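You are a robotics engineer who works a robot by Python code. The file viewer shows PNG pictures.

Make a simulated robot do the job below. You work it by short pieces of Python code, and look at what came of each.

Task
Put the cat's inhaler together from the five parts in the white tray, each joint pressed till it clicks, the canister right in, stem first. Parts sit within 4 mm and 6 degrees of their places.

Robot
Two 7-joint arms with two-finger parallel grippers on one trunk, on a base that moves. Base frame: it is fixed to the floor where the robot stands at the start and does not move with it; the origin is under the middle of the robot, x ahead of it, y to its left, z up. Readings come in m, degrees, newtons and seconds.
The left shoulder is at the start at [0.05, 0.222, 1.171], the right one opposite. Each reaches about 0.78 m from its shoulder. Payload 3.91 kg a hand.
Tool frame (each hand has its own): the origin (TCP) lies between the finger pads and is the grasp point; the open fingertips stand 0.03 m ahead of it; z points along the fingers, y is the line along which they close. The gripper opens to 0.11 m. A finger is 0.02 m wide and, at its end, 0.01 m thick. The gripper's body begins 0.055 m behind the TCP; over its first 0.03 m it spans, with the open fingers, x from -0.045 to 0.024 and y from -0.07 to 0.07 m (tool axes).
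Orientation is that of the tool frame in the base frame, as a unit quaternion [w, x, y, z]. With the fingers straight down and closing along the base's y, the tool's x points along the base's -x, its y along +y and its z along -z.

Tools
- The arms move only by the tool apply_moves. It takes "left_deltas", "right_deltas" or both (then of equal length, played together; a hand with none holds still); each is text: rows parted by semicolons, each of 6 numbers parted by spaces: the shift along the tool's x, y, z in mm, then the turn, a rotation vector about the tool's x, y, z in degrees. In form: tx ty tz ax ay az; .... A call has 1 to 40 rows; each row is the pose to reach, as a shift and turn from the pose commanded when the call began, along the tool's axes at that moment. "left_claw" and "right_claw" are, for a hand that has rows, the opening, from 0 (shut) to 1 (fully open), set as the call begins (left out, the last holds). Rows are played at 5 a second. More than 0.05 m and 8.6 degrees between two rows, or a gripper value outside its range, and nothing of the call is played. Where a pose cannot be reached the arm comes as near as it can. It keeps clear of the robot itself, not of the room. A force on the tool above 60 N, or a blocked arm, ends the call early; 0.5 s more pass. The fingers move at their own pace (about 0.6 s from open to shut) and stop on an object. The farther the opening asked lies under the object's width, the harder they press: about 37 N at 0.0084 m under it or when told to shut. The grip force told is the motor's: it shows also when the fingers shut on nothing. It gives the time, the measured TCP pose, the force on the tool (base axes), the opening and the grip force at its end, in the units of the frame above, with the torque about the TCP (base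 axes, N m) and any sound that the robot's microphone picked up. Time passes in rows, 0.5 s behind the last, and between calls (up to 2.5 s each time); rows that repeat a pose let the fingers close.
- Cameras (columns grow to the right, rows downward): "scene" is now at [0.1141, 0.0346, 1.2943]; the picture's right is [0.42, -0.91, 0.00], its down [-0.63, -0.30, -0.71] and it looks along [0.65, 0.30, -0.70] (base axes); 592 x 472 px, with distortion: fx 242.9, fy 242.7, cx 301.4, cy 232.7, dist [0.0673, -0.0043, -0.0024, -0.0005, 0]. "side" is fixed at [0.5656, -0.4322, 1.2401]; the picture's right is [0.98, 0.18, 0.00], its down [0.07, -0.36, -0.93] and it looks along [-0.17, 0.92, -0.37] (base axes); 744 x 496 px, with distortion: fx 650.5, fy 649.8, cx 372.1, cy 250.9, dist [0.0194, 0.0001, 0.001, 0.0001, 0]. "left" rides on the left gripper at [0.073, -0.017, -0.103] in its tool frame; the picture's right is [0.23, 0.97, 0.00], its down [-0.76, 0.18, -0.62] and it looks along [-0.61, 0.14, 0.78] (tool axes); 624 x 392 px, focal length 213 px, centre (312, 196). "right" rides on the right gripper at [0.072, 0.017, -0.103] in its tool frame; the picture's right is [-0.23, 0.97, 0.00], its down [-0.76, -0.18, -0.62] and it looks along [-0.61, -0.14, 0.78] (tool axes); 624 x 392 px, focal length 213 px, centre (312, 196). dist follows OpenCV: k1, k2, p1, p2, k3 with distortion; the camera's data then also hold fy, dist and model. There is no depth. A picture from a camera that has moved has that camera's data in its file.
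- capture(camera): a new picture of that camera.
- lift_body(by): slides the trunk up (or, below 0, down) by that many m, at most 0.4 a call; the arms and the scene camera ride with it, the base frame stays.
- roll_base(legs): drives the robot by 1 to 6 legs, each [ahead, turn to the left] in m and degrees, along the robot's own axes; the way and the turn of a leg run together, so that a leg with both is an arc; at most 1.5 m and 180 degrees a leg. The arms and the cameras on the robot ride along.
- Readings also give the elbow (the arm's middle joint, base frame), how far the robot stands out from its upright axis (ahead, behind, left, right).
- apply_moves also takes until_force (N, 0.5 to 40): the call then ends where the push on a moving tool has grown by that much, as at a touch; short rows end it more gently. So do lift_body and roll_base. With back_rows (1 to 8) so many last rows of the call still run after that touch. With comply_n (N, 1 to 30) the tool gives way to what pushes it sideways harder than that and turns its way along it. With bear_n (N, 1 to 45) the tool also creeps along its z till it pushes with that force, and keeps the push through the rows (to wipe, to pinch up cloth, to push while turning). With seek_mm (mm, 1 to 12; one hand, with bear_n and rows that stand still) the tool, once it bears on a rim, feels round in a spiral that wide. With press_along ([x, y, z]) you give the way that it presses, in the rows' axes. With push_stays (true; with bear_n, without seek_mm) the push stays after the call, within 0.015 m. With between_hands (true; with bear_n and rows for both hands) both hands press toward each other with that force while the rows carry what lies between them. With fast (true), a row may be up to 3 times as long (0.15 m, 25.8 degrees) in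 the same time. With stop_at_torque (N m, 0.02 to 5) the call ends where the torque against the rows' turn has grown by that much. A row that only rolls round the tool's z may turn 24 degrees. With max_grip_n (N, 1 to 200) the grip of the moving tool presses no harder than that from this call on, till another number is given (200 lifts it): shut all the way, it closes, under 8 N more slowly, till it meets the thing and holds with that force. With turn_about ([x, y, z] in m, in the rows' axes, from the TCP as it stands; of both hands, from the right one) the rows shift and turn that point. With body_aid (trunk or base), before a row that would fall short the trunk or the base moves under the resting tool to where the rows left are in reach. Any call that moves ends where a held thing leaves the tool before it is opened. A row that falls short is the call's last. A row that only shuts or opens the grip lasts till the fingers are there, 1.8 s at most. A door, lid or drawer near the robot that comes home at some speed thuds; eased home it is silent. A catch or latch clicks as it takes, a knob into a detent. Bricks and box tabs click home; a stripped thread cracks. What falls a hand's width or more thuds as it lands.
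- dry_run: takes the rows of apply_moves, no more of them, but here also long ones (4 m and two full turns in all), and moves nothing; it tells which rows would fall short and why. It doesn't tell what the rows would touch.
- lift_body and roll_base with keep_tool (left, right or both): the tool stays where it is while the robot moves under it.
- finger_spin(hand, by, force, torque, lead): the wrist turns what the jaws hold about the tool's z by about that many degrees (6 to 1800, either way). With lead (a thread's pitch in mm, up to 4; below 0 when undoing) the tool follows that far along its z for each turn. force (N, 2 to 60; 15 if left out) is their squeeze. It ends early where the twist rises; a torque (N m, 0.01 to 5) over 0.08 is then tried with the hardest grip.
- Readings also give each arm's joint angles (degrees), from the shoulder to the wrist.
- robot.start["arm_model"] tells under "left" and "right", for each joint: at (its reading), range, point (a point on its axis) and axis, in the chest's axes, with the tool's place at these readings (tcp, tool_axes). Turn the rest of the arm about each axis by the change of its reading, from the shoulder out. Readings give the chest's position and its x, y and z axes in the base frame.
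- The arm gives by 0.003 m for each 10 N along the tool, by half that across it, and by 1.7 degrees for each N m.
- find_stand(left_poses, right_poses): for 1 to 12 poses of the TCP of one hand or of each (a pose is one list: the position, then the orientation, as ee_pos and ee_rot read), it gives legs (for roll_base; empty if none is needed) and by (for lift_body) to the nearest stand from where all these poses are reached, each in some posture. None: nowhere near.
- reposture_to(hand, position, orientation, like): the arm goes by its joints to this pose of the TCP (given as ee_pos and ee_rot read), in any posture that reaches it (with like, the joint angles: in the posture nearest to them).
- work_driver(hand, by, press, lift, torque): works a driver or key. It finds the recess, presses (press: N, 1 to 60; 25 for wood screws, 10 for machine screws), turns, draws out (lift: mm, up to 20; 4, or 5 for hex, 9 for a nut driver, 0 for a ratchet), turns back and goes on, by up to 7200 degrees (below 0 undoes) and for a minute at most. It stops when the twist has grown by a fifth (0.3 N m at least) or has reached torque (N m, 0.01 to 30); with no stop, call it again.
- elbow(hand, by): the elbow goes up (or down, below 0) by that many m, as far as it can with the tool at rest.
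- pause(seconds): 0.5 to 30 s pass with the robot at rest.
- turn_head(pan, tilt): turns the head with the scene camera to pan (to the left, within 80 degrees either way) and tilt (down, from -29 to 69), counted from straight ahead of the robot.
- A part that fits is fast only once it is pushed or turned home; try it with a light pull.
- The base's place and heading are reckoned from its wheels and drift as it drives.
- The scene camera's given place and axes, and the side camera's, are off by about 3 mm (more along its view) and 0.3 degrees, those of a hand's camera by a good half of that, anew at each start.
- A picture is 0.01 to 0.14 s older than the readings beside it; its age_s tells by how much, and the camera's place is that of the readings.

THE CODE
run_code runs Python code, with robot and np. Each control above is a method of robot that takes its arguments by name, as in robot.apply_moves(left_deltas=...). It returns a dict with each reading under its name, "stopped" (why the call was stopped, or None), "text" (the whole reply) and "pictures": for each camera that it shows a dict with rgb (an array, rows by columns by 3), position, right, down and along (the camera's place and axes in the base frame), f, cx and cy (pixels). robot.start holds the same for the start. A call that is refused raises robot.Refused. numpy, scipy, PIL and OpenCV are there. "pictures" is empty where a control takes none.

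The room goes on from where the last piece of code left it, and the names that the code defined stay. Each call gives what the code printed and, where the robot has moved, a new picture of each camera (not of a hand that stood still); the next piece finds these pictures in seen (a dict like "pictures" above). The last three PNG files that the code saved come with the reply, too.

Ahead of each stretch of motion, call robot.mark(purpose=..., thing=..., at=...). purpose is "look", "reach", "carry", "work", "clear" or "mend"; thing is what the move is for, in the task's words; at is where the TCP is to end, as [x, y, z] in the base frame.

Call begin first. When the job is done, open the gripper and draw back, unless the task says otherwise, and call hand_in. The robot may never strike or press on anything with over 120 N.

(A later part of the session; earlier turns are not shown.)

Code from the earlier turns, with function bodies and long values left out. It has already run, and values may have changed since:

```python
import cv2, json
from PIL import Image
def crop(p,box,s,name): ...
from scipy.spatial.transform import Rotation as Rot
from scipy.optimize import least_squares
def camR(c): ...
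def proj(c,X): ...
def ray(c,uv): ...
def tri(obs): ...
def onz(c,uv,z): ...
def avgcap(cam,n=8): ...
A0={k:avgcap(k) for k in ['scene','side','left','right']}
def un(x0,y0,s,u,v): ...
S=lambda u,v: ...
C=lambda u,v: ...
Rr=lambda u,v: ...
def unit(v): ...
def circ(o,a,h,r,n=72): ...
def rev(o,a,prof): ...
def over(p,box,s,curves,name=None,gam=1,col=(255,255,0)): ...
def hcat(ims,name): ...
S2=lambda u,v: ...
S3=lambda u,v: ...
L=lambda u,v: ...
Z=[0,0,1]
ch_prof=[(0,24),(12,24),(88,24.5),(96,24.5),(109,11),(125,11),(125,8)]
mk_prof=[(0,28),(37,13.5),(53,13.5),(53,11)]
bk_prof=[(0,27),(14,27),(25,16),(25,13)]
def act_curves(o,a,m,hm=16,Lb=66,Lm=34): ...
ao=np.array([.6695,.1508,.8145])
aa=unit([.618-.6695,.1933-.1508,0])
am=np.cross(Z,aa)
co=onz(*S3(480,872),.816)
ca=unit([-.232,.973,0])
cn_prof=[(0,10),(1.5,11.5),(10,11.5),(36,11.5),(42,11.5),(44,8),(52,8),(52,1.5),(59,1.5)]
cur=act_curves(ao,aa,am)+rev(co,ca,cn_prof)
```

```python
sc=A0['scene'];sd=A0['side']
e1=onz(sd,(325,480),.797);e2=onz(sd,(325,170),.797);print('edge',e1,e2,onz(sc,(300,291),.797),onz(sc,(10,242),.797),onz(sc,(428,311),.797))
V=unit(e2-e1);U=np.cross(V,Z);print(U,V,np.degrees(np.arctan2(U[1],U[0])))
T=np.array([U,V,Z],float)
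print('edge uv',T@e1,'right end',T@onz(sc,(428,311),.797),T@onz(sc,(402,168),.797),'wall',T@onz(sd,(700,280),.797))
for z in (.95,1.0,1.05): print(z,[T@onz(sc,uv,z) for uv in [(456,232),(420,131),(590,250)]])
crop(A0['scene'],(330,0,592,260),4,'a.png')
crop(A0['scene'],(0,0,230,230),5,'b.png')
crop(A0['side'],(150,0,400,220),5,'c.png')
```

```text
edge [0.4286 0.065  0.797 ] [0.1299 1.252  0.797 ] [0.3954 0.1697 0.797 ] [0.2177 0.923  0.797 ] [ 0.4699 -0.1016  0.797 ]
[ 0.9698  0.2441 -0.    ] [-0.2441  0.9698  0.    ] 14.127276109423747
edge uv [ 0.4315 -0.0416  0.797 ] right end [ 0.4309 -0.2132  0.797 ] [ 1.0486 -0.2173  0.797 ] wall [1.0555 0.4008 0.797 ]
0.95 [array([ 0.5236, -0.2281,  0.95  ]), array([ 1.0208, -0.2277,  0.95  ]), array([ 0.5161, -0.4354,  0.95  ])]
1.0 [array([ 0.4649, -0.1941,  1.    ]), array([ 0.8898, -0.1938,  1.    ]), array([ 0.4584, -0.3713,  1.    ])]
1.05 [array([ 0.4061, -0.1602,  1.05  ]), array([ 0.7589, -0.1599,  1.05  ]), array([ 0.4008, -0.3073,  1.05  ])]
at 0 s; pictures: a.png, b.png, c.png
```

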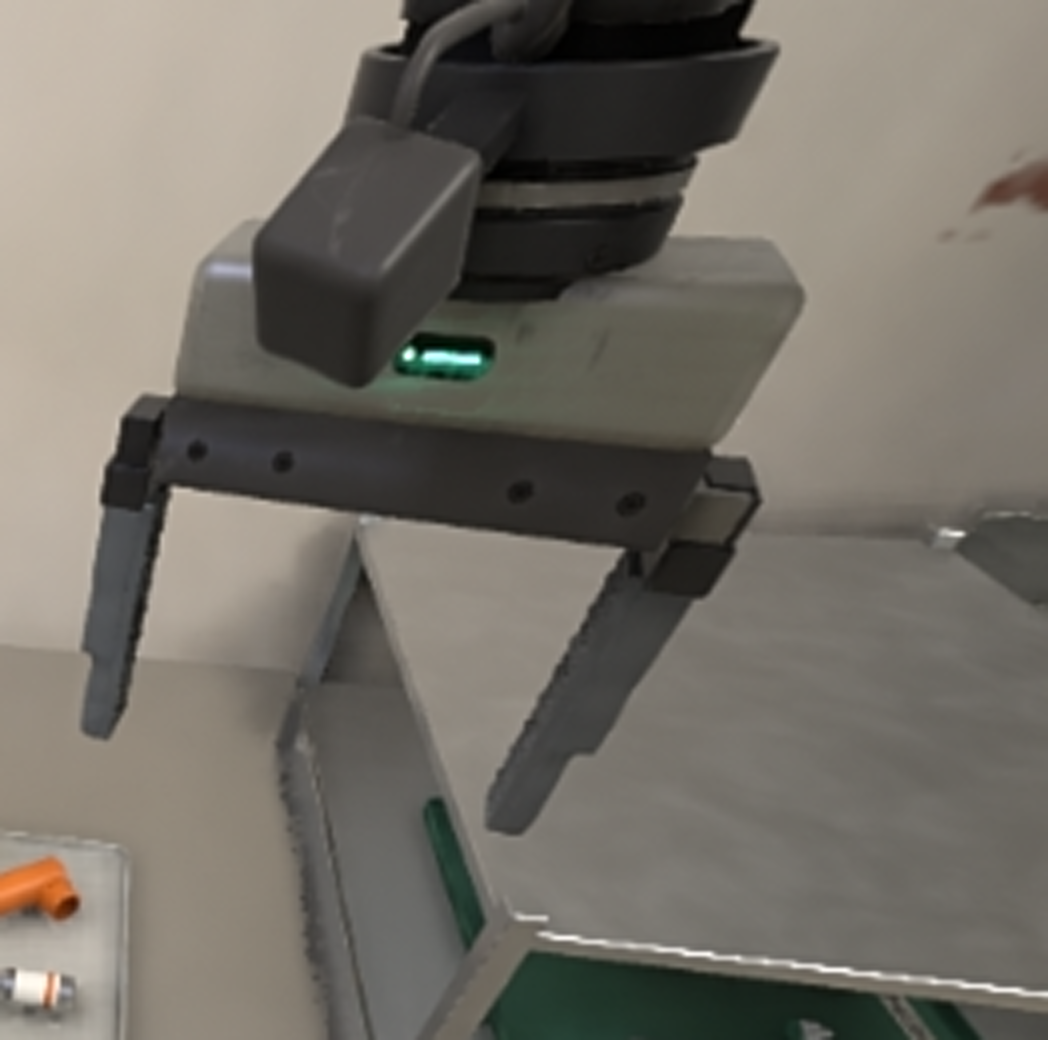

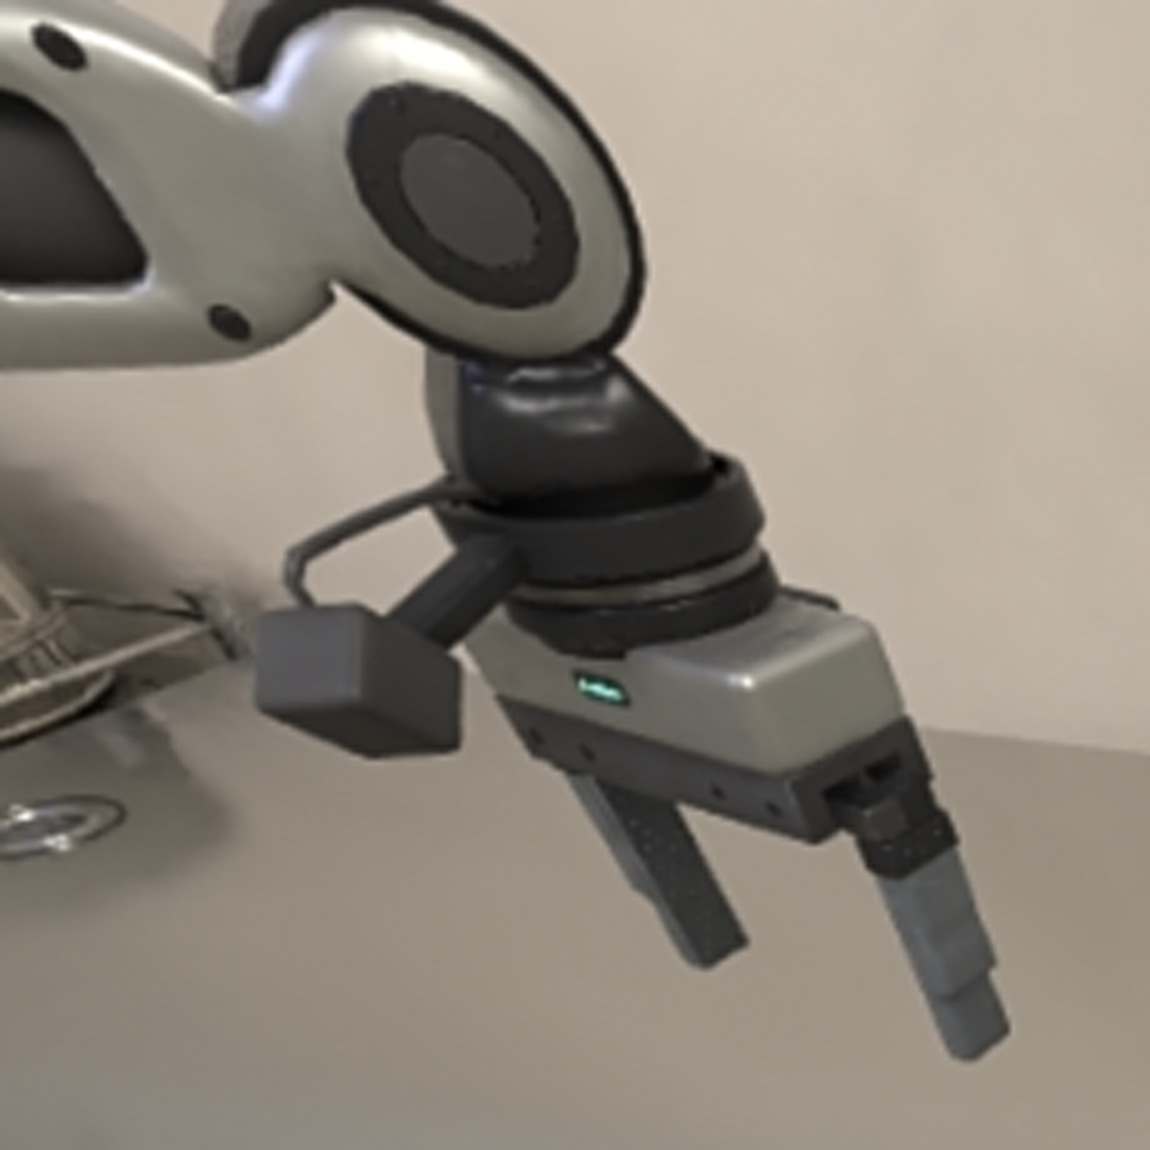

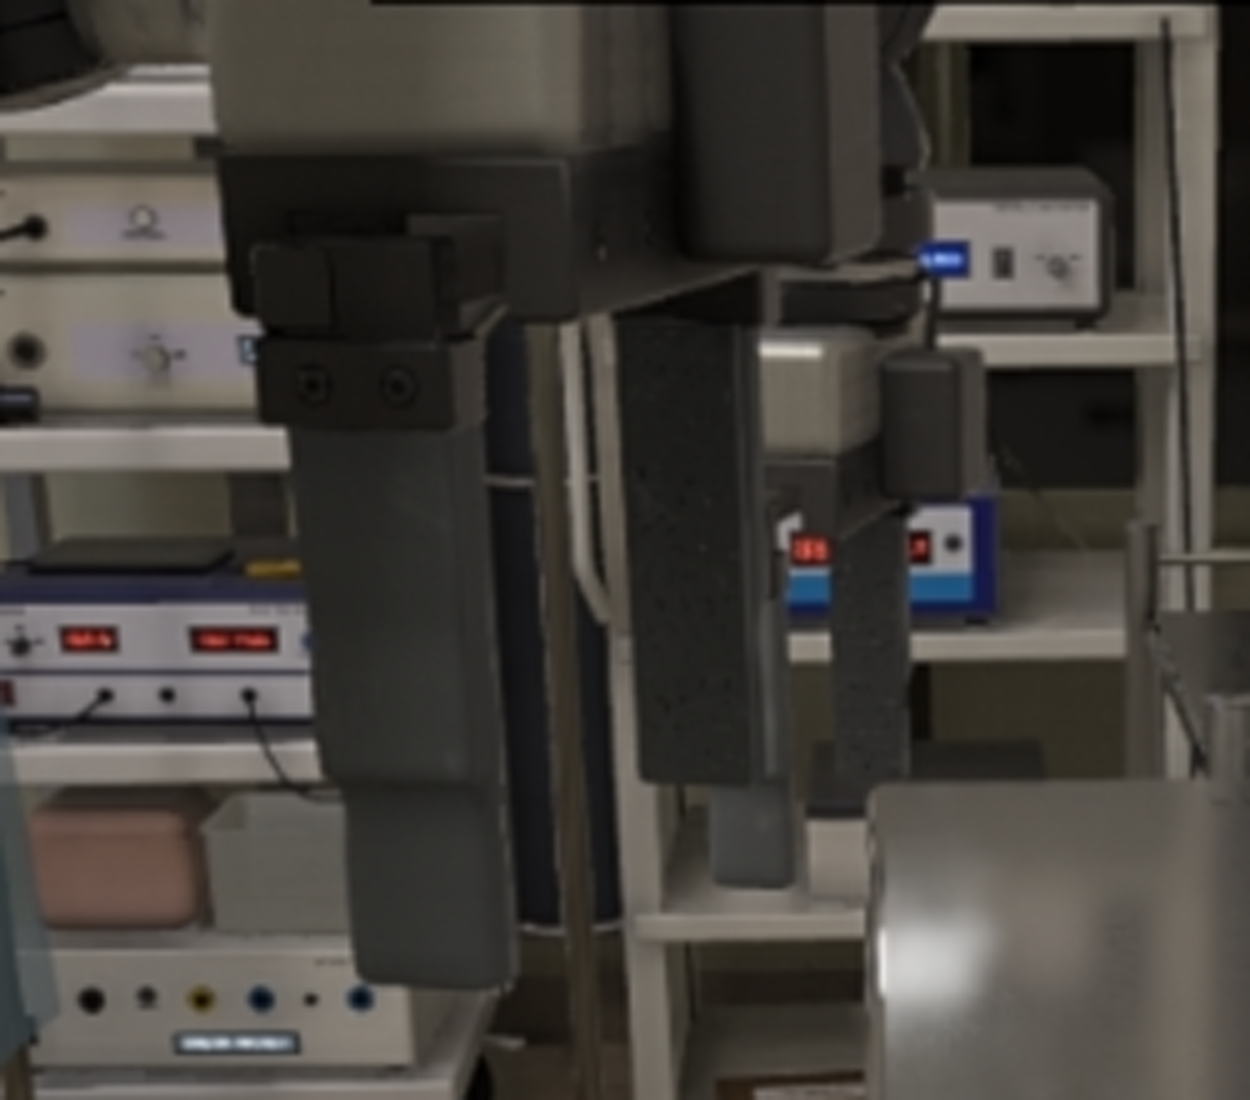

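```python
print('base bit',tri([(sc,(266,434)),(A0['left'],(55,32))]))
for z in (0.05,.1,.2): print(z,onz(sc,(266,434),z),onz(sc,(229,450),z),onz(A0['left'],(55,32),z), 'shelf',T@onz(sc,(200,322),z))
print('leg',T@onz(sc,(355,371),0),'bucket',onz(A0['right'],(165,70),0))
AM=robot.start['arm_model']
def fk(h,q,full=False):
    m=AM[h];R=np.eye(3);t=np.zeros(3);pts=[];axs=[]
    for i in range(7):
        p=np.array(m['point'][i]);a=unit(m['axis'][i])
        pts.append(R@p+t);axs.append(R@a)
        Ri=Rot.from_rotvec(a*np.radians(q[i]-m['at'][i])).as_matrix()
        t=t+R@(p-Ri@p);R=R@Ri
    P=R@np.array(m['tcp'])+t;Q=R@np.array(m['tool_axes']).T
    return (P,Q,np.array(pts),np.array(axs)) if full else (P,Q)
def q2R(q): return Rot.from_quat([q[1],q[2],q[3],q[0]]).as_matrix()
def R2q(R): q=Rot.from_matrix(R).as_quat(); return [float(q[3]),float(q[0]),float(q[1]),float(q[2])]
def RZ(d): return Rot.from_euler('z',d,degrees=True).as_matrix()
def RV(a,d): return Rot.from_rotvec(unit(a)*np.radians(d)).as_matrix()
def frame(z,x):
    z=unit(z);x=np.array(x,float);x=unit(x-z*(x@z));return np.array([x,np.cross(z,x),z]).T
Z=np.array([0,0,1.])
def W(u,v,z): return u*U+v*V+z*Z
def D(deg): return np.cos(np.radians(deg))*U+np.sin(np.radians(deg))*V
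for n,p in dict(ch=[.6238,.2434,0],mk=[.6008,.3067,0],bk=[.4803,.335,0],act=ao+aa*.043,can=co).items(): print(n,T@p)
pl=lambda p,R:[float(x) for x in p]+R2q(R)
Lp=[pl(W(.548,.208,.845),frame(-Z,-U)),pl(W(.657,.151,1.01),frame(-Z,-U)),pl(W(.565,-.03,.84),frame(-Z,-V)),pl(W(.52,.2,1.02),frame(-V,Z))]
Rp=[pl(W(.664,.084,.91),frame(-Z,-U)),pl(W(.661,.017,.84),frame(-Z,D(127))),pl(W(.52,.05,1.02),frame(V,Z))]
print(robot.find_stand(left_poses=Lp,right_poses=Rp))
crop(A0['scene'],(0,230,400,472),3,'a.png')
crop(A0['left'],(0,0,300,130),4,'b.png')
```

```text
base bit (array([0.2339, 0.1128, 0.8833]), [array([ 22.6, -78.3]), array([ -73.7, -155.3])])
0.05 [0.1931 0.2228 0.05  ] [0.099 0.325 0.05 ] [ 0.5252 -0.6541  0.05  ] shelf [0.6058 0.6416 0.05  ]
0.1 [0.1899 0.2152 0.1   ] [0.0996 0.3133 0.1   ] [ 0.5134 -0.6077  0.1   ] shelf [0.5863 0.616  0.1   ]
0.2 [0.1836 0.2001 0.2   ] [0.1008 0.29   0.2   ] [ 0.4899 -0.5147  0.2   ] shelf [0.5471 0.5649 0.2   ]
leg [ 0.5409 -0.1723  0.    ] bucket [ 0.3269 -0.7265  0.    ]
ch [0.6643 0.0838 0.    ]
mk [0.6575 0.1508 0.    ]
bk [0.5475 0.2076 0.    ]
act [0.6606 0.0175 0.8145]
can [ 0.5649 -0.0368  0.816 ]
{'stopped': None, 'text': 'legs: [[0.0, 18.4], [0.2372, 0.0], [0.0, -3.4]]\nby: -0.1', 'legs': [[0.0, 18.4], [0.2372, 0.0], [0.0, -3.4]], 'by': -0.1, 'pictures': {}}
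at 0 s; pictures: scene, side, a.png, b.png
```

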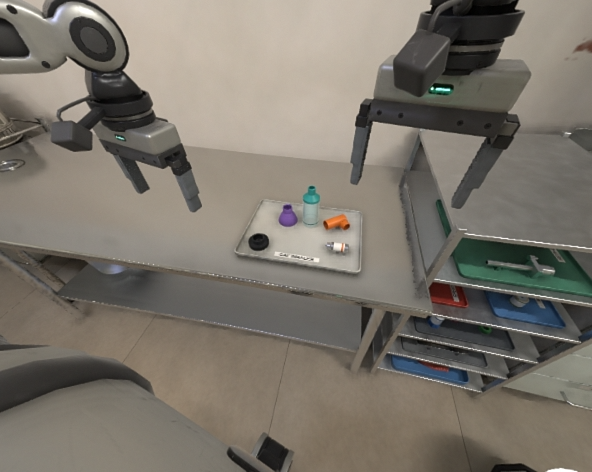

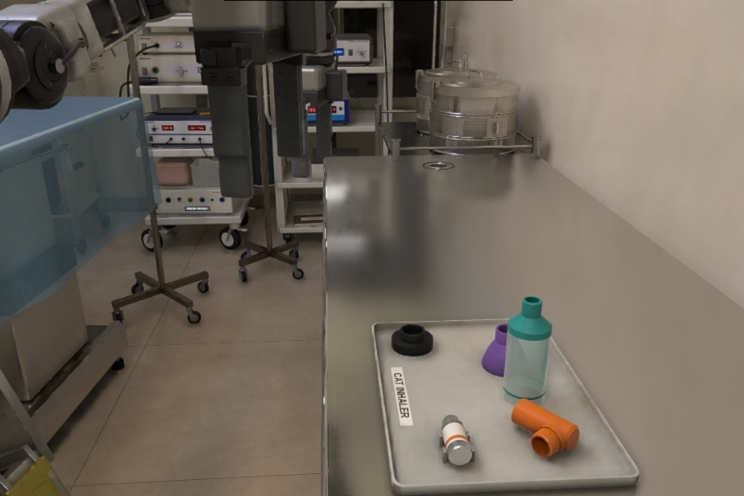

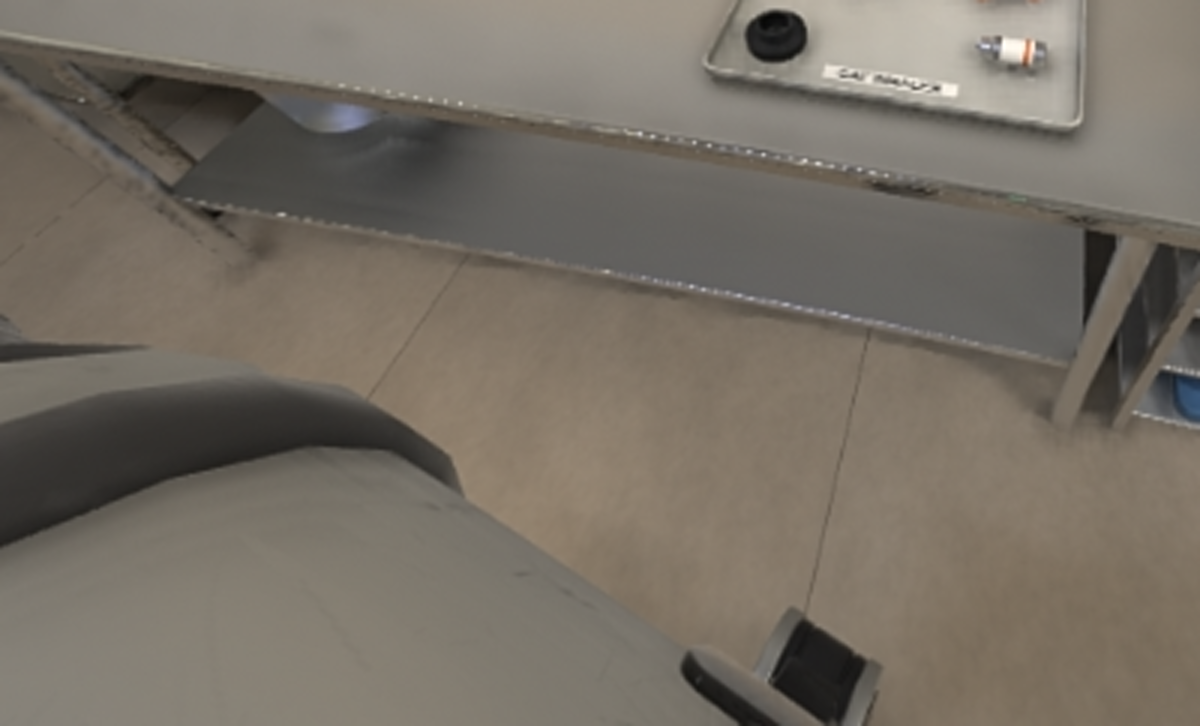

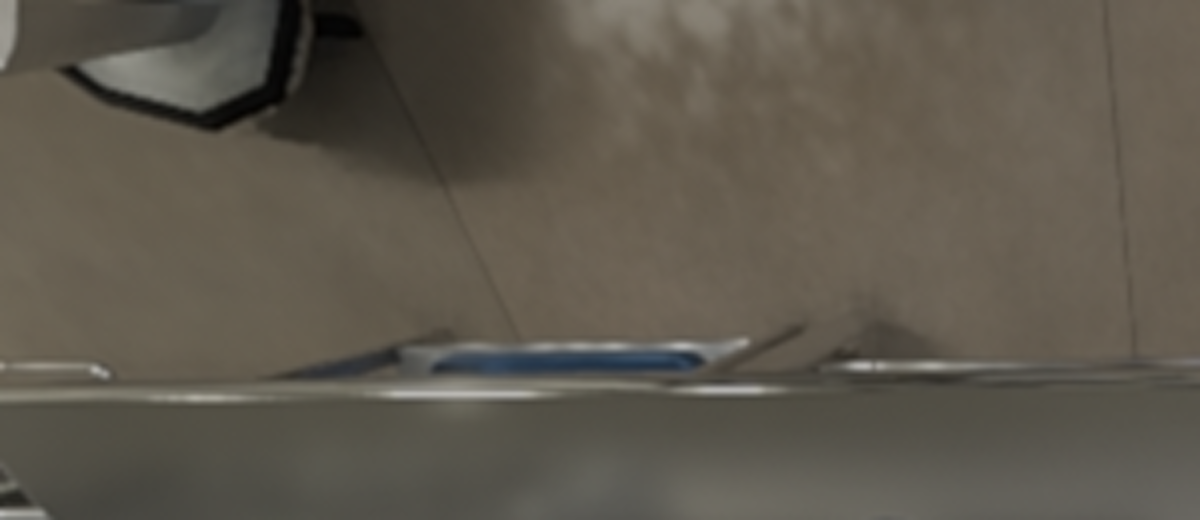

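```python
from scipy.spatial.transform import Slerp
def ik(h,P,Q,q0,it=30):
    q=np.array(q0,float);rg=np.array(AM[h]['range']);mid=rg.mean(1);hw=(rg[:,1]-rg[:,0])/2
    for k in range(it):
        p,R,pts,axs=fk(h,q,True)
        e=np.r_[P-p,0.3*Rot.from_matrix(Q@R.T).as_rotvec()]
        J=np.vstack([np.cross(axs,p-pts).T,0.3*axs.T])
        Ji=J.T@np.linalg.inv(J@J.T+1e-5*np.eye(6))
        s=(q-mid)/hw
        dq=Ji@e+(np.eye(7)-Ji@J)@(-0.03*s**7)*(k<it-4)
        q=np.clip(q+np.degrees(np.clip(dq,-.2,.2)),rg[:,0],rg[:,1])
    return q,np.linalg.norm(e)
def sim(h,poses,cpos,head,q0):
    Rc=RZ(head);q=np.array(q0,float);p,R=fk(h,q)
    for n,P,Q in poses:
        P=Rc.T@(P-cpos);Q=Rc.T@Q;sl=Slerp([0,1],Rot.from_matrix([R,Q]));w=0
        for t in np.linspace(0,1,13)[1:]:
            q,e=ik(h,p+(P-p)*t,sl(t).as_matrix(),q,10);w=max(w,e)
        p,R=P,Q
        print(h,n,np.round(q),'err %.3f'%w,'elbow',T@(Rc@fk(h,q,True)[2][3]+cpos))
cp=W(.205,.05,1.171)
sim('left',[('bk',W(.548,.208,.845),frame(-Z,D(190))),('join',W(.58,.17,1.03),frame(-V,Z)),('overmask',W(.657,.151,1.04),frame(-Z,-V)),('mask',W(.657,.151,.99),frame(-Z,-V)),('can',W(.565,-.03,.84),frame(-Z,-V)),('ins',W(.52,.08,1.05),frame(D(-60),Z))],cp,17,AM['left']['at'])
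sim('right',[('ch',W(.664,.084,.895),frame(-Z,D(175))),('up',W(.66,.07,1.0),frame(-Z,D(175))),('join',W(.58,.02,1.03),frame(V,-U)),('act',W(.661,.017,.84),frame(-Z,D(127))),('ins',W(.52,.04,.98),frame(D(65),Z)),('mouth',W(.63,.13,1.02),frame(V,-U*.966+Z*.26))],cp,17,AM['right']['at'])
```

```text
left bk [-66. 147.  40. 118.  85. -45.  93.] err 0.074 elbow [0.4765 0.4377 1.2612]
left join [-66. 116.  64. 110. 164. -46.  59.] err 0.267 elbow [0.367  0.5412 1.222 ]
left overmask [-66. 147.  70.  93. 111. -79. 151.] err 0.210 elbow [0.4763 0.4326 1.2704]
left mask [-66. 147.  65.  95. 108. -72. 152.] err 0.089 elbow [0.4766 0.4332 1.2687]
left can [-66. 147.  63. 109.  86. -61. 172.] err 0.311 elbow [0.4767 0.4335 1.268 ]
left ins [ -66.  147.  147.  144.   68. -115.  172.] err 0.608 elbow [0.4625 0.4385 1.2902]
right ch [  89.    8. -105.   78.  -88.   75. -102.] err 0.000 elbow [ 0.564  -0.1766  1.1589]
right up [  99.   12.  -98.   84.  -81.   85. -101.] err 0.000 elbow [ 0.5598 -0.1998  1.2131]
right join [  32.   52.  -49.  116.  -39.   38. -171.] err 0.000 elbow [ 0.3927 -0.3891  1.0139]
right act [  78.   20. -100.   85. -100.   75.  -57.] err 0.000 elbow [ 0.5495 -0.2377  1.108 ]
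right ins [   4.   50.  -48.  135. -141.    5.   -4.] err 0.000 elbow [ 0.3059 -0.3879  0.9719]
right mouth [  79.   35. -105.  100. -149.  -27.  -32.] err 0.000 elbow [ 0.5237 -0.31    1.1178]
at 0 s; pictures: none, as the robot has not moved
```

```python
robot.mark(purpose="reach",thing="the five parts in the white tray",at=[0.565,0.24,1.146])
r=robot.roll_base(legs=[[0.04,22],[0.165,0]])
print(r['text'])
ST=r
```

```text
time_s: 2.9
left_ee_pos: [0.3529, 0.562, 1.0607]
left_ee_rot: [0.0, -0.189, 0.982, 0.0]
left_contact_force: [-0.6, 0.0, 0.1]
left_moment: [-0.02, -0.01, 0.0]
left_opening: 0.11
left_finger_force: 0.0
left_joint angles: [0.6, 105.7, 5.3, 116.1, 106.6, -88.3, 26.5]
left_elbow: [0.0654, 0.5663, 1.2523]
right_ee_pos: [0.5533, 0.2428, 1.1467]
right_ee_rot: [-0.001, -0.19, 0.982, 0.0]
right_contact_force: [0.8, 0.8, 0.6]
right_moment: [0.01, 0.0, -0.02]
right_opening: 0.11
right_finger_force: 0.0
right_joint angles: [111.0, 8.3, -84.7, 83.9, -69.9, 100.1, -101.7]
right_elbow: [0.5845, -0.0381, 1.2802]
trunk travel left (down, up): [-0.413, 0.07]
robot x, y, heading: [0.1877, 0.0676, 21.7]
stands out: [0.448, 0.293, 0.577, 0.303]
chest position: [0.1902, 0.0674, 1.1708]
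chest axes: [[0.9282, 0.3721, -0.0003], [-0.3721, 0.9282, 0.0], [0.0003, 0.0001, 1.0]]
head pan, tilt: [25.1, 44.4]
at 3 s; pictures: scene, right, left, side
```

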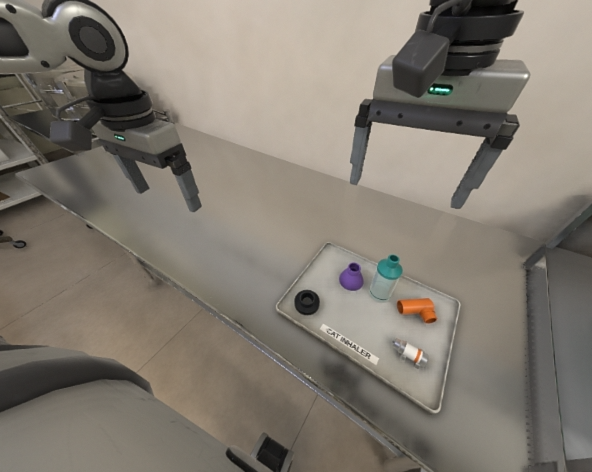

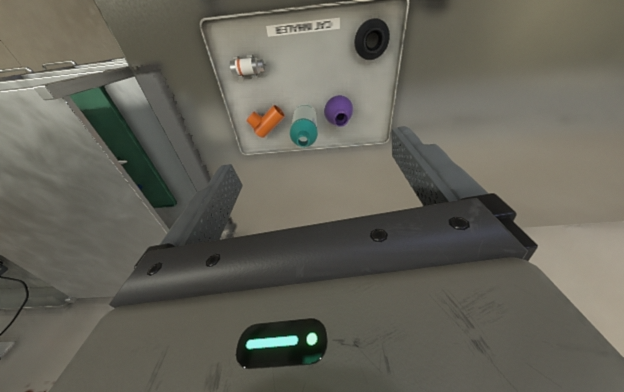

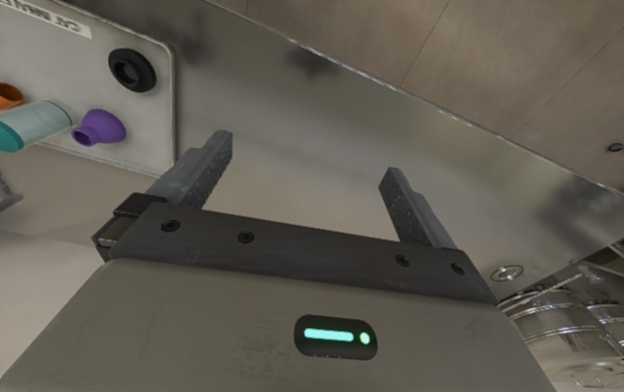

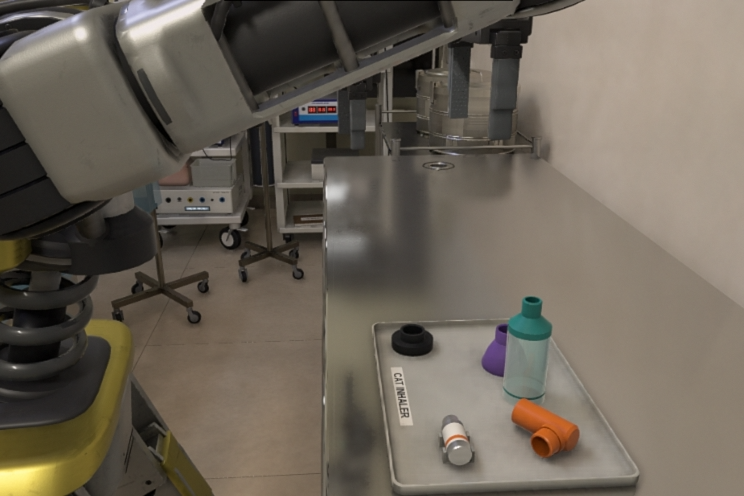

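```python
A1={k:avgcap(k,6) for k in ['scene','side','left','right']}
rc=robot.capture(camera='right');print(rc.keys());print(rc['text'])
def pose(h,r=None):
    r=r or ST; return np.array(r[h+'_ee_pos'],float),q2R(r[h+'_ee_rot'])
print(ST['left_ee_pos'],ST['left_ee_rot'])
for h in ['left','right']:
    for A,r in ((A0,robot.start),(A1,ST)):
        p,R=pose(h,r);print(h,R.T@(A[h]['position']-p),(camR(A[h])@R).ravel())
for k,v in A1.items(): print(k,v['position'],v['along'],v['right'])
cur=rev([.6238,.2434,.8005],Z,ch_prof)+rev([.6008,.3067,.8005],Z,mk_prof)+rev([.4803,.335,.8005],Z,bk_prof)+act_curves(ao,aa,am)+rev(co,ca,cn_prof)
over(A1['right'],(220,10,400,155),7,cur,'a.png',gam=.7)
over(A1['right'],(220,10,400,155),7,[],'b.png',gam=.7)
over(A1['scene'],(285,245,450,375),8,[],'c.png',gam=.7)
```

```text
dict_keys(['stopped', 'text', 'taken', 'pictures'])
taken
[0.3529, 0.562, 1.0607] [0.0, -0.189, 0.982, 0.0]
left [ 0.0721 -0.0175 -0.1028] [ 0.2277  0.9737  0.0007 -0.762   0.1786 -0.6225 -0.6063  0.1412  0.7826]
left [ 0.0718 -0.0196 -0.1034] [ 0.2273  0.9738  0.0001 -0.762   0.1779 -0.6226 -0.6064  0.1414  0.7825]
right [ 0.0736  0.0168 -0.105 ] [-0.2288  0.9735 -0.0005 -0.7602 -0.179  -0.6246 -0.6081 -0.1426  0.781 ]
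right [ 0.0731  0.0168 -0.1033] [-0.2288  0.9735 -0.0007 -0.7597 -0.179  -0.6252 -0.6087 -0.1425  0.7805]
scene [0.2828 0.1421 1.2943] [ 0.4878  0.5216 -0.7   ] [ 0.7303 -0.6831 -0.0001]
side [ 0.5656 -0.4322  1.2401] [-0.1659  0.916  -0.3653] [0.984  0.1782 0.    ]
left [0.2935 0.5172 1.1641] [ 0.5105  0.3564 -0.7825] [-0.5725  0.8199 -0.0001]
right [0.4794 0.2312 1.2501] [ 0.6164  0.0945 -0.7817] [-0.1508  0.9886  0.0007]
at 3 s; pictures: a.png, b.png, c.png
```

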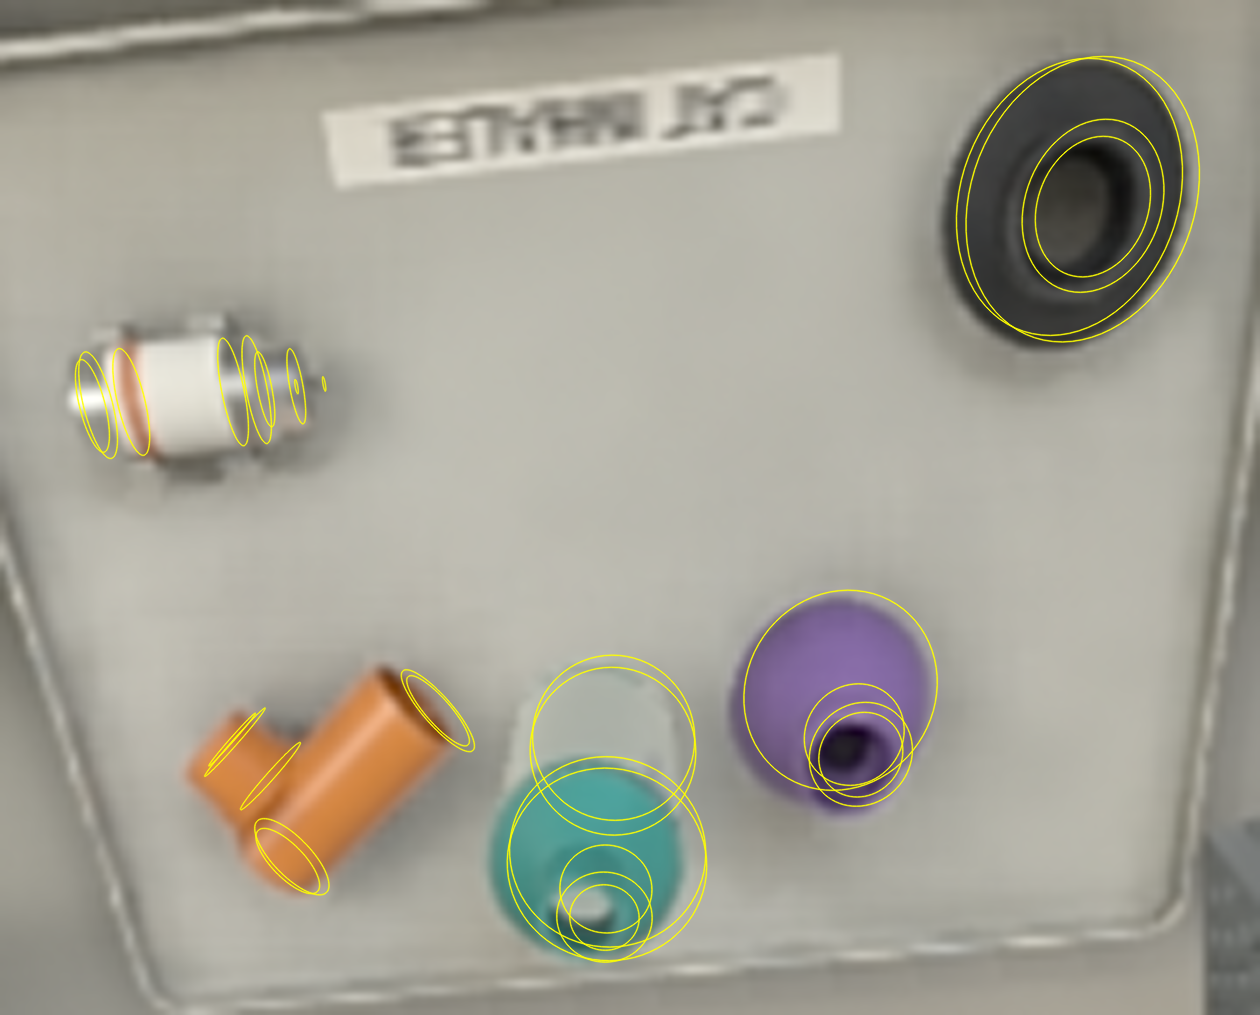

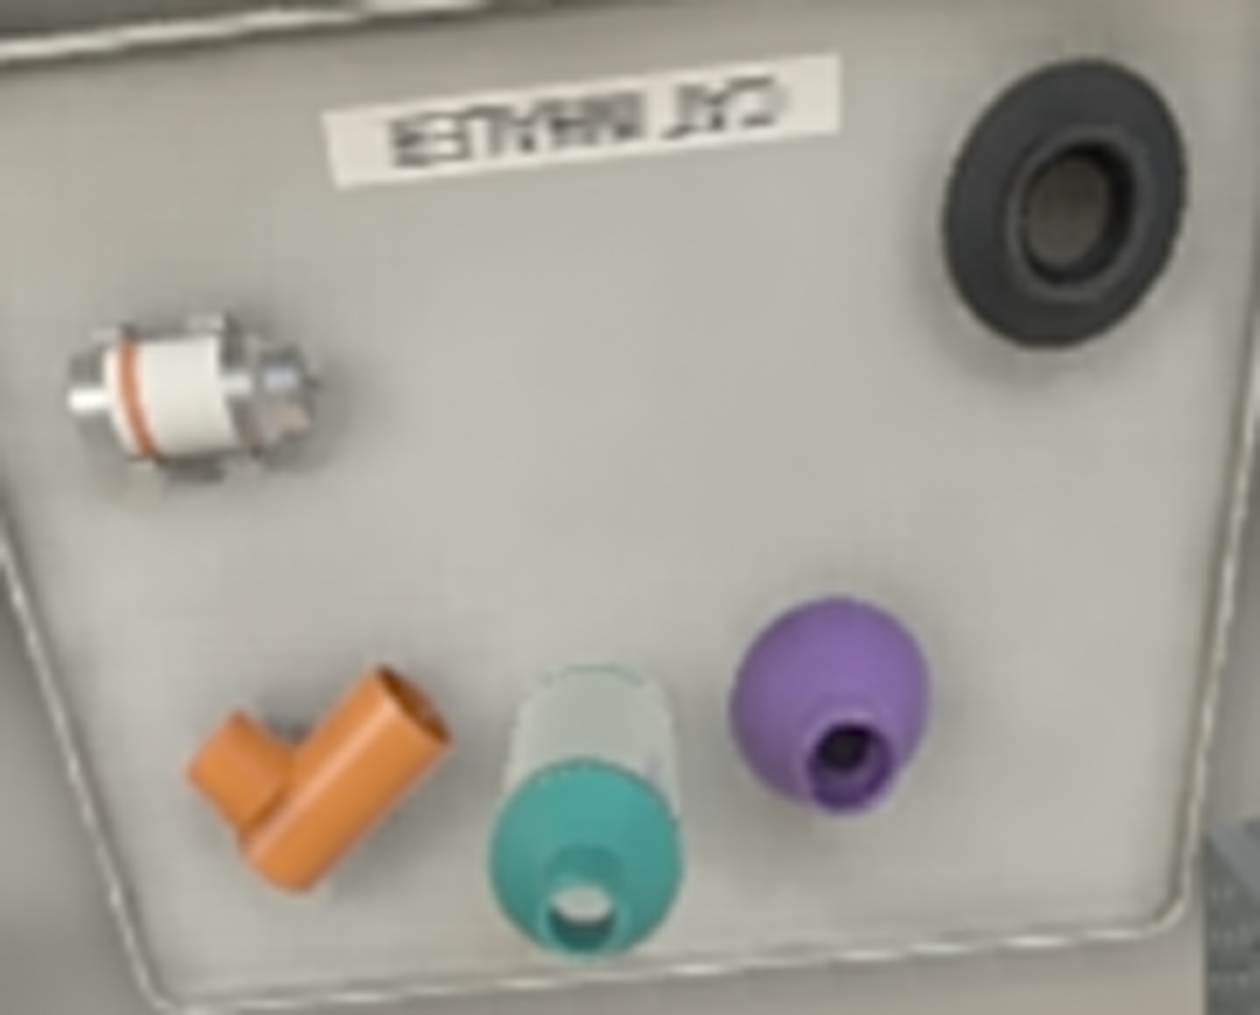

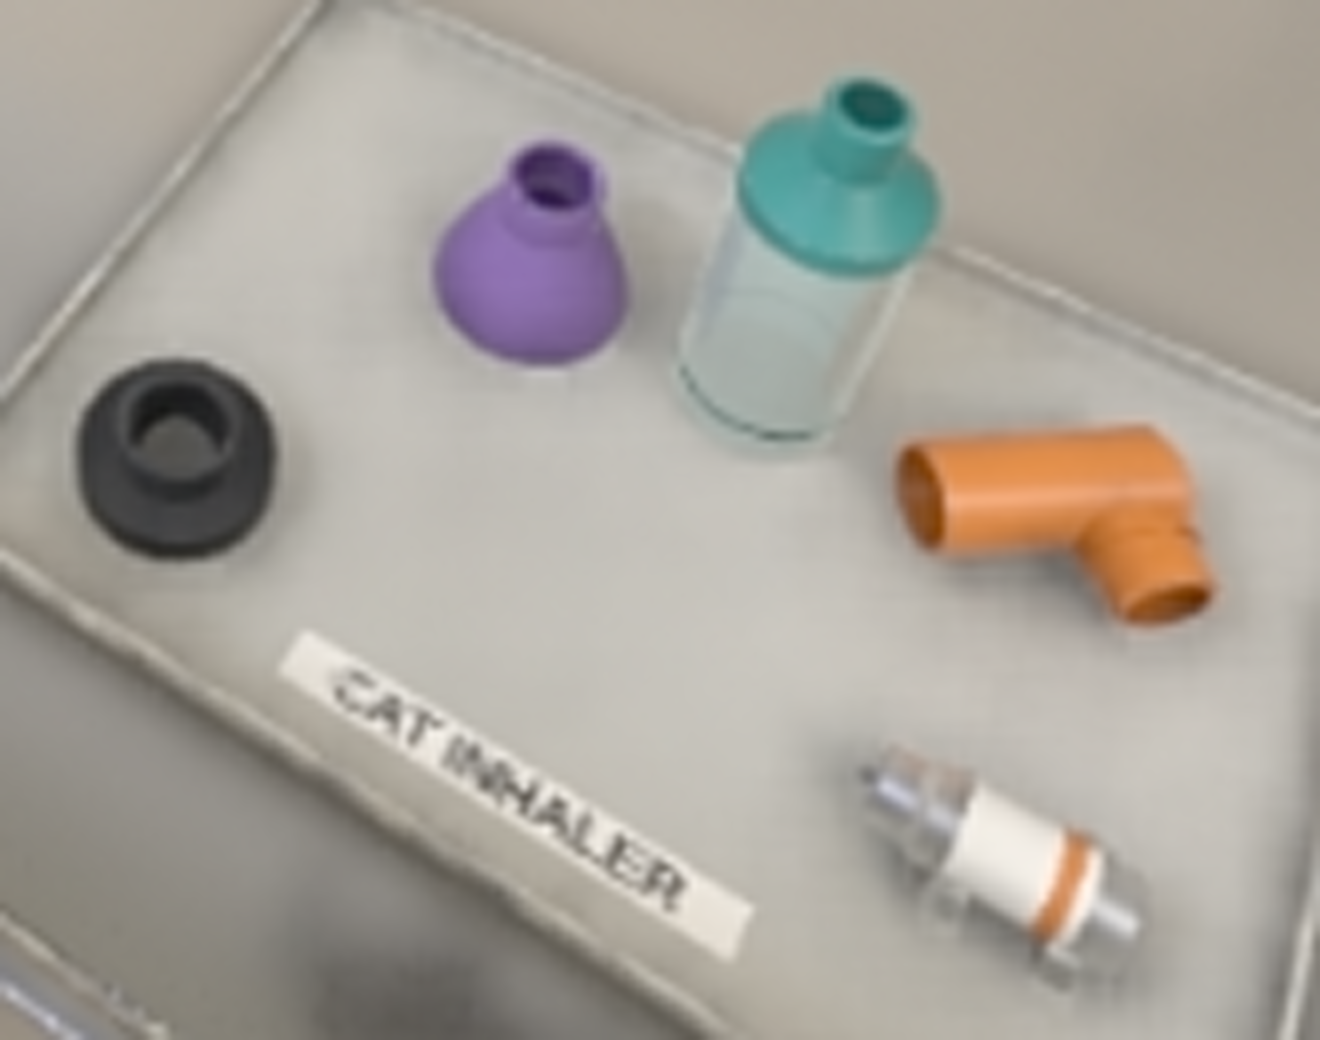

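```python
from scipy.ndimage import map_coordinates, distance_transform_edt, gaussian_filter
def ortho(M): u,s,vt=np.linalg.svd(M); return u@vt
CT={'left':dict(p=np.array([.0725,-.0175,-.103]),R=ortho(np.array([[0.2275,0.9738,0.0002],[-0.7615,0.1783,-0.623],[-0.6068,0.1413,0.7822]]))),
    'right':dict(p=np.array([.0728,.0168,-.1035]),R=ortho(np.array([[-0.2288,0.9735,-0.0003],[-0.7607,-0.179,-0.624],[-0.6076,-0.1426,0.7814]])))}
def toolcam(h,pic,P=None,R=None):
    P=np.zeros(3) if P is None else P; R=np.eye(3) if R is None else R
    c=dict(pic);c['position']=P+R@CT[h]['p'];M=CT[h]['R']@R.T;c['right'],c['down'],c['along']=M;return c
def campose(h,pic):
    R=camR(pic).T@CT[h]['R'];return pic['position']-R@CT0[h],R
CT0={h:CT[h]['p'].copy() for h in CT}
def finger_curves(g):
    out=[]
    for s in (1,-1):
        out.append(np.array([[.01,s*g/2,-.04],[.01,s*g/2,.03],[-.01,s*g/2,.03],[-.01,s*g/2,-.04]]))
        out.append(np.array([[.01,s*g/2,.03],[.01,s*(g/2+.01),.03],[.01,s*(g/2+.01),.005]]))
    return out
for h,n in (('left','a.png'),('right','b.png')):
    c=toolcam(h,A1[h])
    hcat([over(c,(150,115,250,250),6,finger_curves(.11),gam=.6),over(c,(370,115,480,250),6,finger_curves(.11),gam=.6)],n)
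```

```text
at 3 s; pictures: a.png, b.png
```

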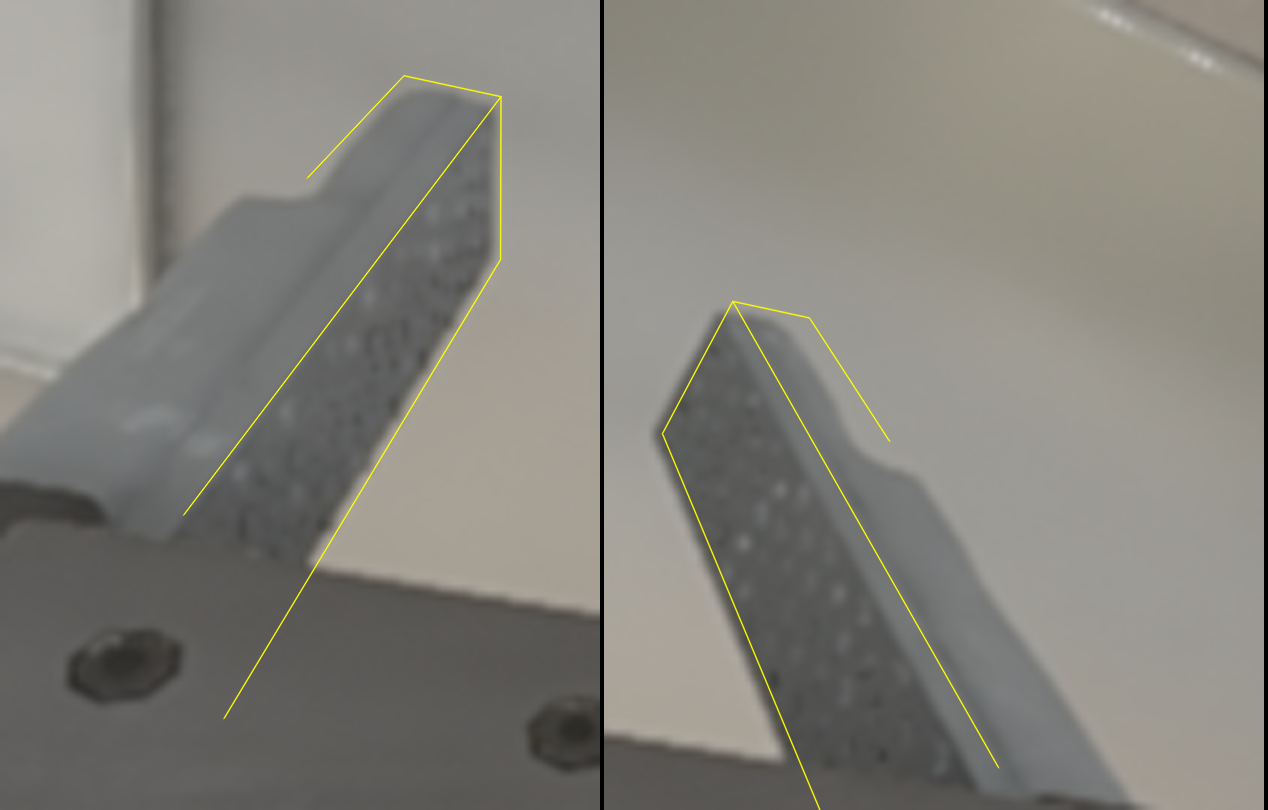

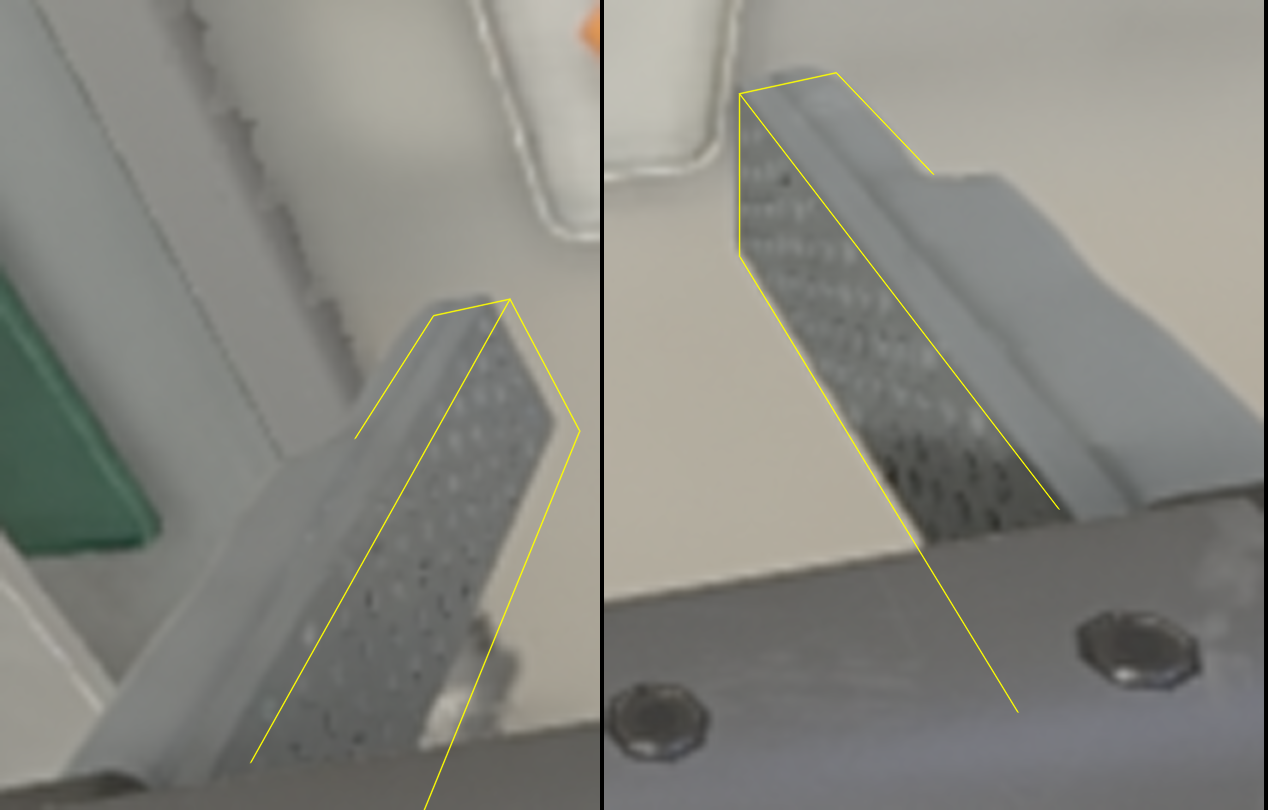

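```python
def img_of(c):
    if '_g' not in c:
        c['_g']=np.asarray(c.get('fl',c['rgb']),np.float32)
    return c['_g']
def find_edges(c,uv,nrm,w,thr=3):
    im=img_of(c);ts=np.arange(-w-1,w+1.01,.25);tg=np.stack([-nrm[:,1],nrm[:,0]],1)
    acc=0
    for o in (-.8,0,.8):
        pts=uv[:,None,:]+ts[None,:,None]*nrm[:,None,:]+o*tg[:,None,:]
        acc=acc+np.stack([cv2.remap(im[...,k],pts[...,0].astype(np.float32),pts[...,1].astype(np.float32),cv2.INTER_CUBIC) for k in range(3)],-1)/3
    acc=gaussian_filter(acc,(0,1.5,0),mode='nearest')
    g=np.linalg.norm(acc[:,4:]-acc[:,:-4],axis=-1);t=ts[2:-2]
    pk=np.zeros_like(g,bool);pk[:,1:-1]=(g[:,1:-1]>=g[:,:-2])&(g[:,1:-1]>g[:,2:])
    sc_=np.where(pk,np.sqrt(g)*np.exp(-.5*(t/(.8*w))**2),0)
    i=np.clip(sc_.argmax(1),1,len(t)-2);k=np.arange(len(i))
    a,b,d=g[k,i-1],g[k,i],g[k,i+1];off=t[i]+.25*np.clip(.5*(a-d)/(a-2*b+d-1e-9),-1,1)
    H,Wd=im.shape[:2]
    ok=(sc_.max(1)>0)&(b>thr)&(uv[:,0]>w+1)&(uv[:,0]<Wd-w-2)&(uv[:,1]>w+1)&(uv[:,1]<H-w-2)
    return uv+off[:,None]*nrm,ok,b
def normals(c,X,Tn):
    uv=proj(c,X);d=proj(c,X+1e-4*Tn)-uv;d/=np.linalg.norm(d,axis=1)[:,None]+1e-12
    return uv,np.stack([-d[:,1],d[:,0]],1)
def pad_pts(g,hw=.01,zt=.03):
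    X=[];Tn=[]
    for s in (1,-1):
        for z in np.linspace(-.028,.026,28): X.append([-hw,s*g/2,z]);Tn.append([0,0,1])
        for z in np.linspace(-.036,.026,16): X.append([hw,s*g/2,z]);Tn.append([0,0,1])
        for x in np.linspace(-.008,.008,14): X.append([x,s*g/2,zt]);Tn.append([1,0,0])
    return np.array(X),np.array(Tn,float)
def blob(c,uv,rad=11):
    im=img_of(c).mean(2);u,v=uv
    for it in range(4):
        yy,xx=np.mgrid[int(v)-rad-3:int(v)+rad+4,int(u)-rad-3:int(u)+rad+4];p=im[yy,xx];d=np.hypot(xx-u,(yy-v)*1.2)
        bg=np.median(p[(d>rad-1)&(d<rad+1.5)]);lo=np.percentile(p[d<rad],10)
        m=((p<(bg+lo)/2)&(d<rad)).astype(np.uint8)
        pts=np.stack([xx[m>0],yy[m>0]],1).astype(np.float32);M=cv2.moments(cv2.convexHull(pts));u,v=M['m10']/M['m00'],M['m01']/M['m00']
    return np.array([u,v])
scr={'left':[blob(A1['left'],p,r_) for p,r_ in [((170,226),12),((246,237),11),((402,260),10),((458,269),10)]],'right':[blob(A1['right'],p,r_) for p,r_ in [((154,269),10),((213,260),10),((379,235),11),((459,223),13)]]}
print(scr)
CTn={h:dict(p=CT[h]['p'].copy(),R=CT[h]['R'].copy()) for h in CT}
def camx(h,x,pic):
    c=dict(pic);c['position']=CTn[h]['p']+x[:3]/1000;c['right'],c['down'],c['along']=CTn[h]['R']@Rot.from_rotvec(np.radians(x[3:6])).as_matrix();c['cx']=311.5;c['cy']=195.5;return c
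for cc in (0,.5):
  x=np.zeros(19);x[15:]=[20,-62,27,50]
  for it,w in enumerate((5,3,2,1.5)):
    meas={}
    for i,h in enumerate(('left','right')):
        c=camx(h,x[6*i:6*i+6],A1[h]);c['cx']+=cc;c['cy']+=cc;X,Tn=pad_pts(.11+x[14]/1000,.01+x[12]/1000,.03+x[13]/1000);uv,n=normals(c,X,Tn);e,ok,b=find_edges(c,uv,n,w,2);meas[h]=(e,n,ok)
    def res(x):
        o=[]
        for i,h in enumerate(('left','right')):
            c=camx(h,x[6*i:6*i+6],A1[h]);c['cx']+=cc;c['cy']+=cc;X,Tn=pad_pts(.11+x[14]/1000,.01+x[12]/1000,.03+x[13]/1000);e,n,ok=meas[h]
            o.append(((proj(c,X)-e)*n).sum(1)[ok]/.5)
            Sx=np.array([[x[15],y,x[16]] for y in (-x[18],-x[17],x[17],x[18])])/1000
            o.append((proj(c,Sx)-scr[h]).ravel()/.4)
            o.append(x[6*i:6*i+3]/1.7);o.append(x[6*i+3:6*i+6]/.17)
        o.append(x[12:15]/[.4,.5,.3]);return np.concatenate(o)
    s=least_squares(res,x,loss='soft_l1');x=s.x
  print(cc,x,s.cost,len(s.fun),np.sqrt(np.diag(np.linalg.inv(s.jac.T@s.jac))))
  if cc==0: xcal=x.copy()
  else: xcal2=x.copy()
```

```text
{'left': [array([170.1933, 225.6902]), array([245.5052, 237.1231]), array([401.8714, 260.4583]), array([457.1014, 268.6398])], 'right': [array([154.8415, 268.1341]), array([212.6377, 259.5765]), array([378.2118, 234.9878]), array([458.7043, 222.9821])]}
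0 [  1.2957   0.1356  -0.4139   0.0211   0.1026   0.2323  -2.4351   0.4675   2.0156   0.0925  -0.0381   0.0524  -0.4344  -0.0789   0.0531  22.5923 -62.6136
  24.9257  45.4183] 18.840710755930772 252 [0.2812 0.2646 0.6071 0.0635 0.1138 0.0977 0.2685 0.2487 0.6029 0.0655 0.1055 0.091  0.0465 0.4857 0.2977 0.3685 0.6043 0.1944 0.3354]
0.5 [  1.132    0.1215  -0.5712   0.1334   0.1126   0.3093  -2.6005   0.4626   1.8654   0.1664   0.0239   0.1087  -0.45    -0.0638   0.0488  22.5121 -62.7065
  24.93    45.4217] 22.677504144581874 254 [0.2834 0.2856 0.6066 0.0681 0.1158 0.103  0.2689 0.2694 0.6018 0.0697 0.1055 0.099  0.0462 0.4834 0.2968 0.3995 0.6148 0.2093 0.3644]
at 3 s; pictures: none, as the robot has not moved
```

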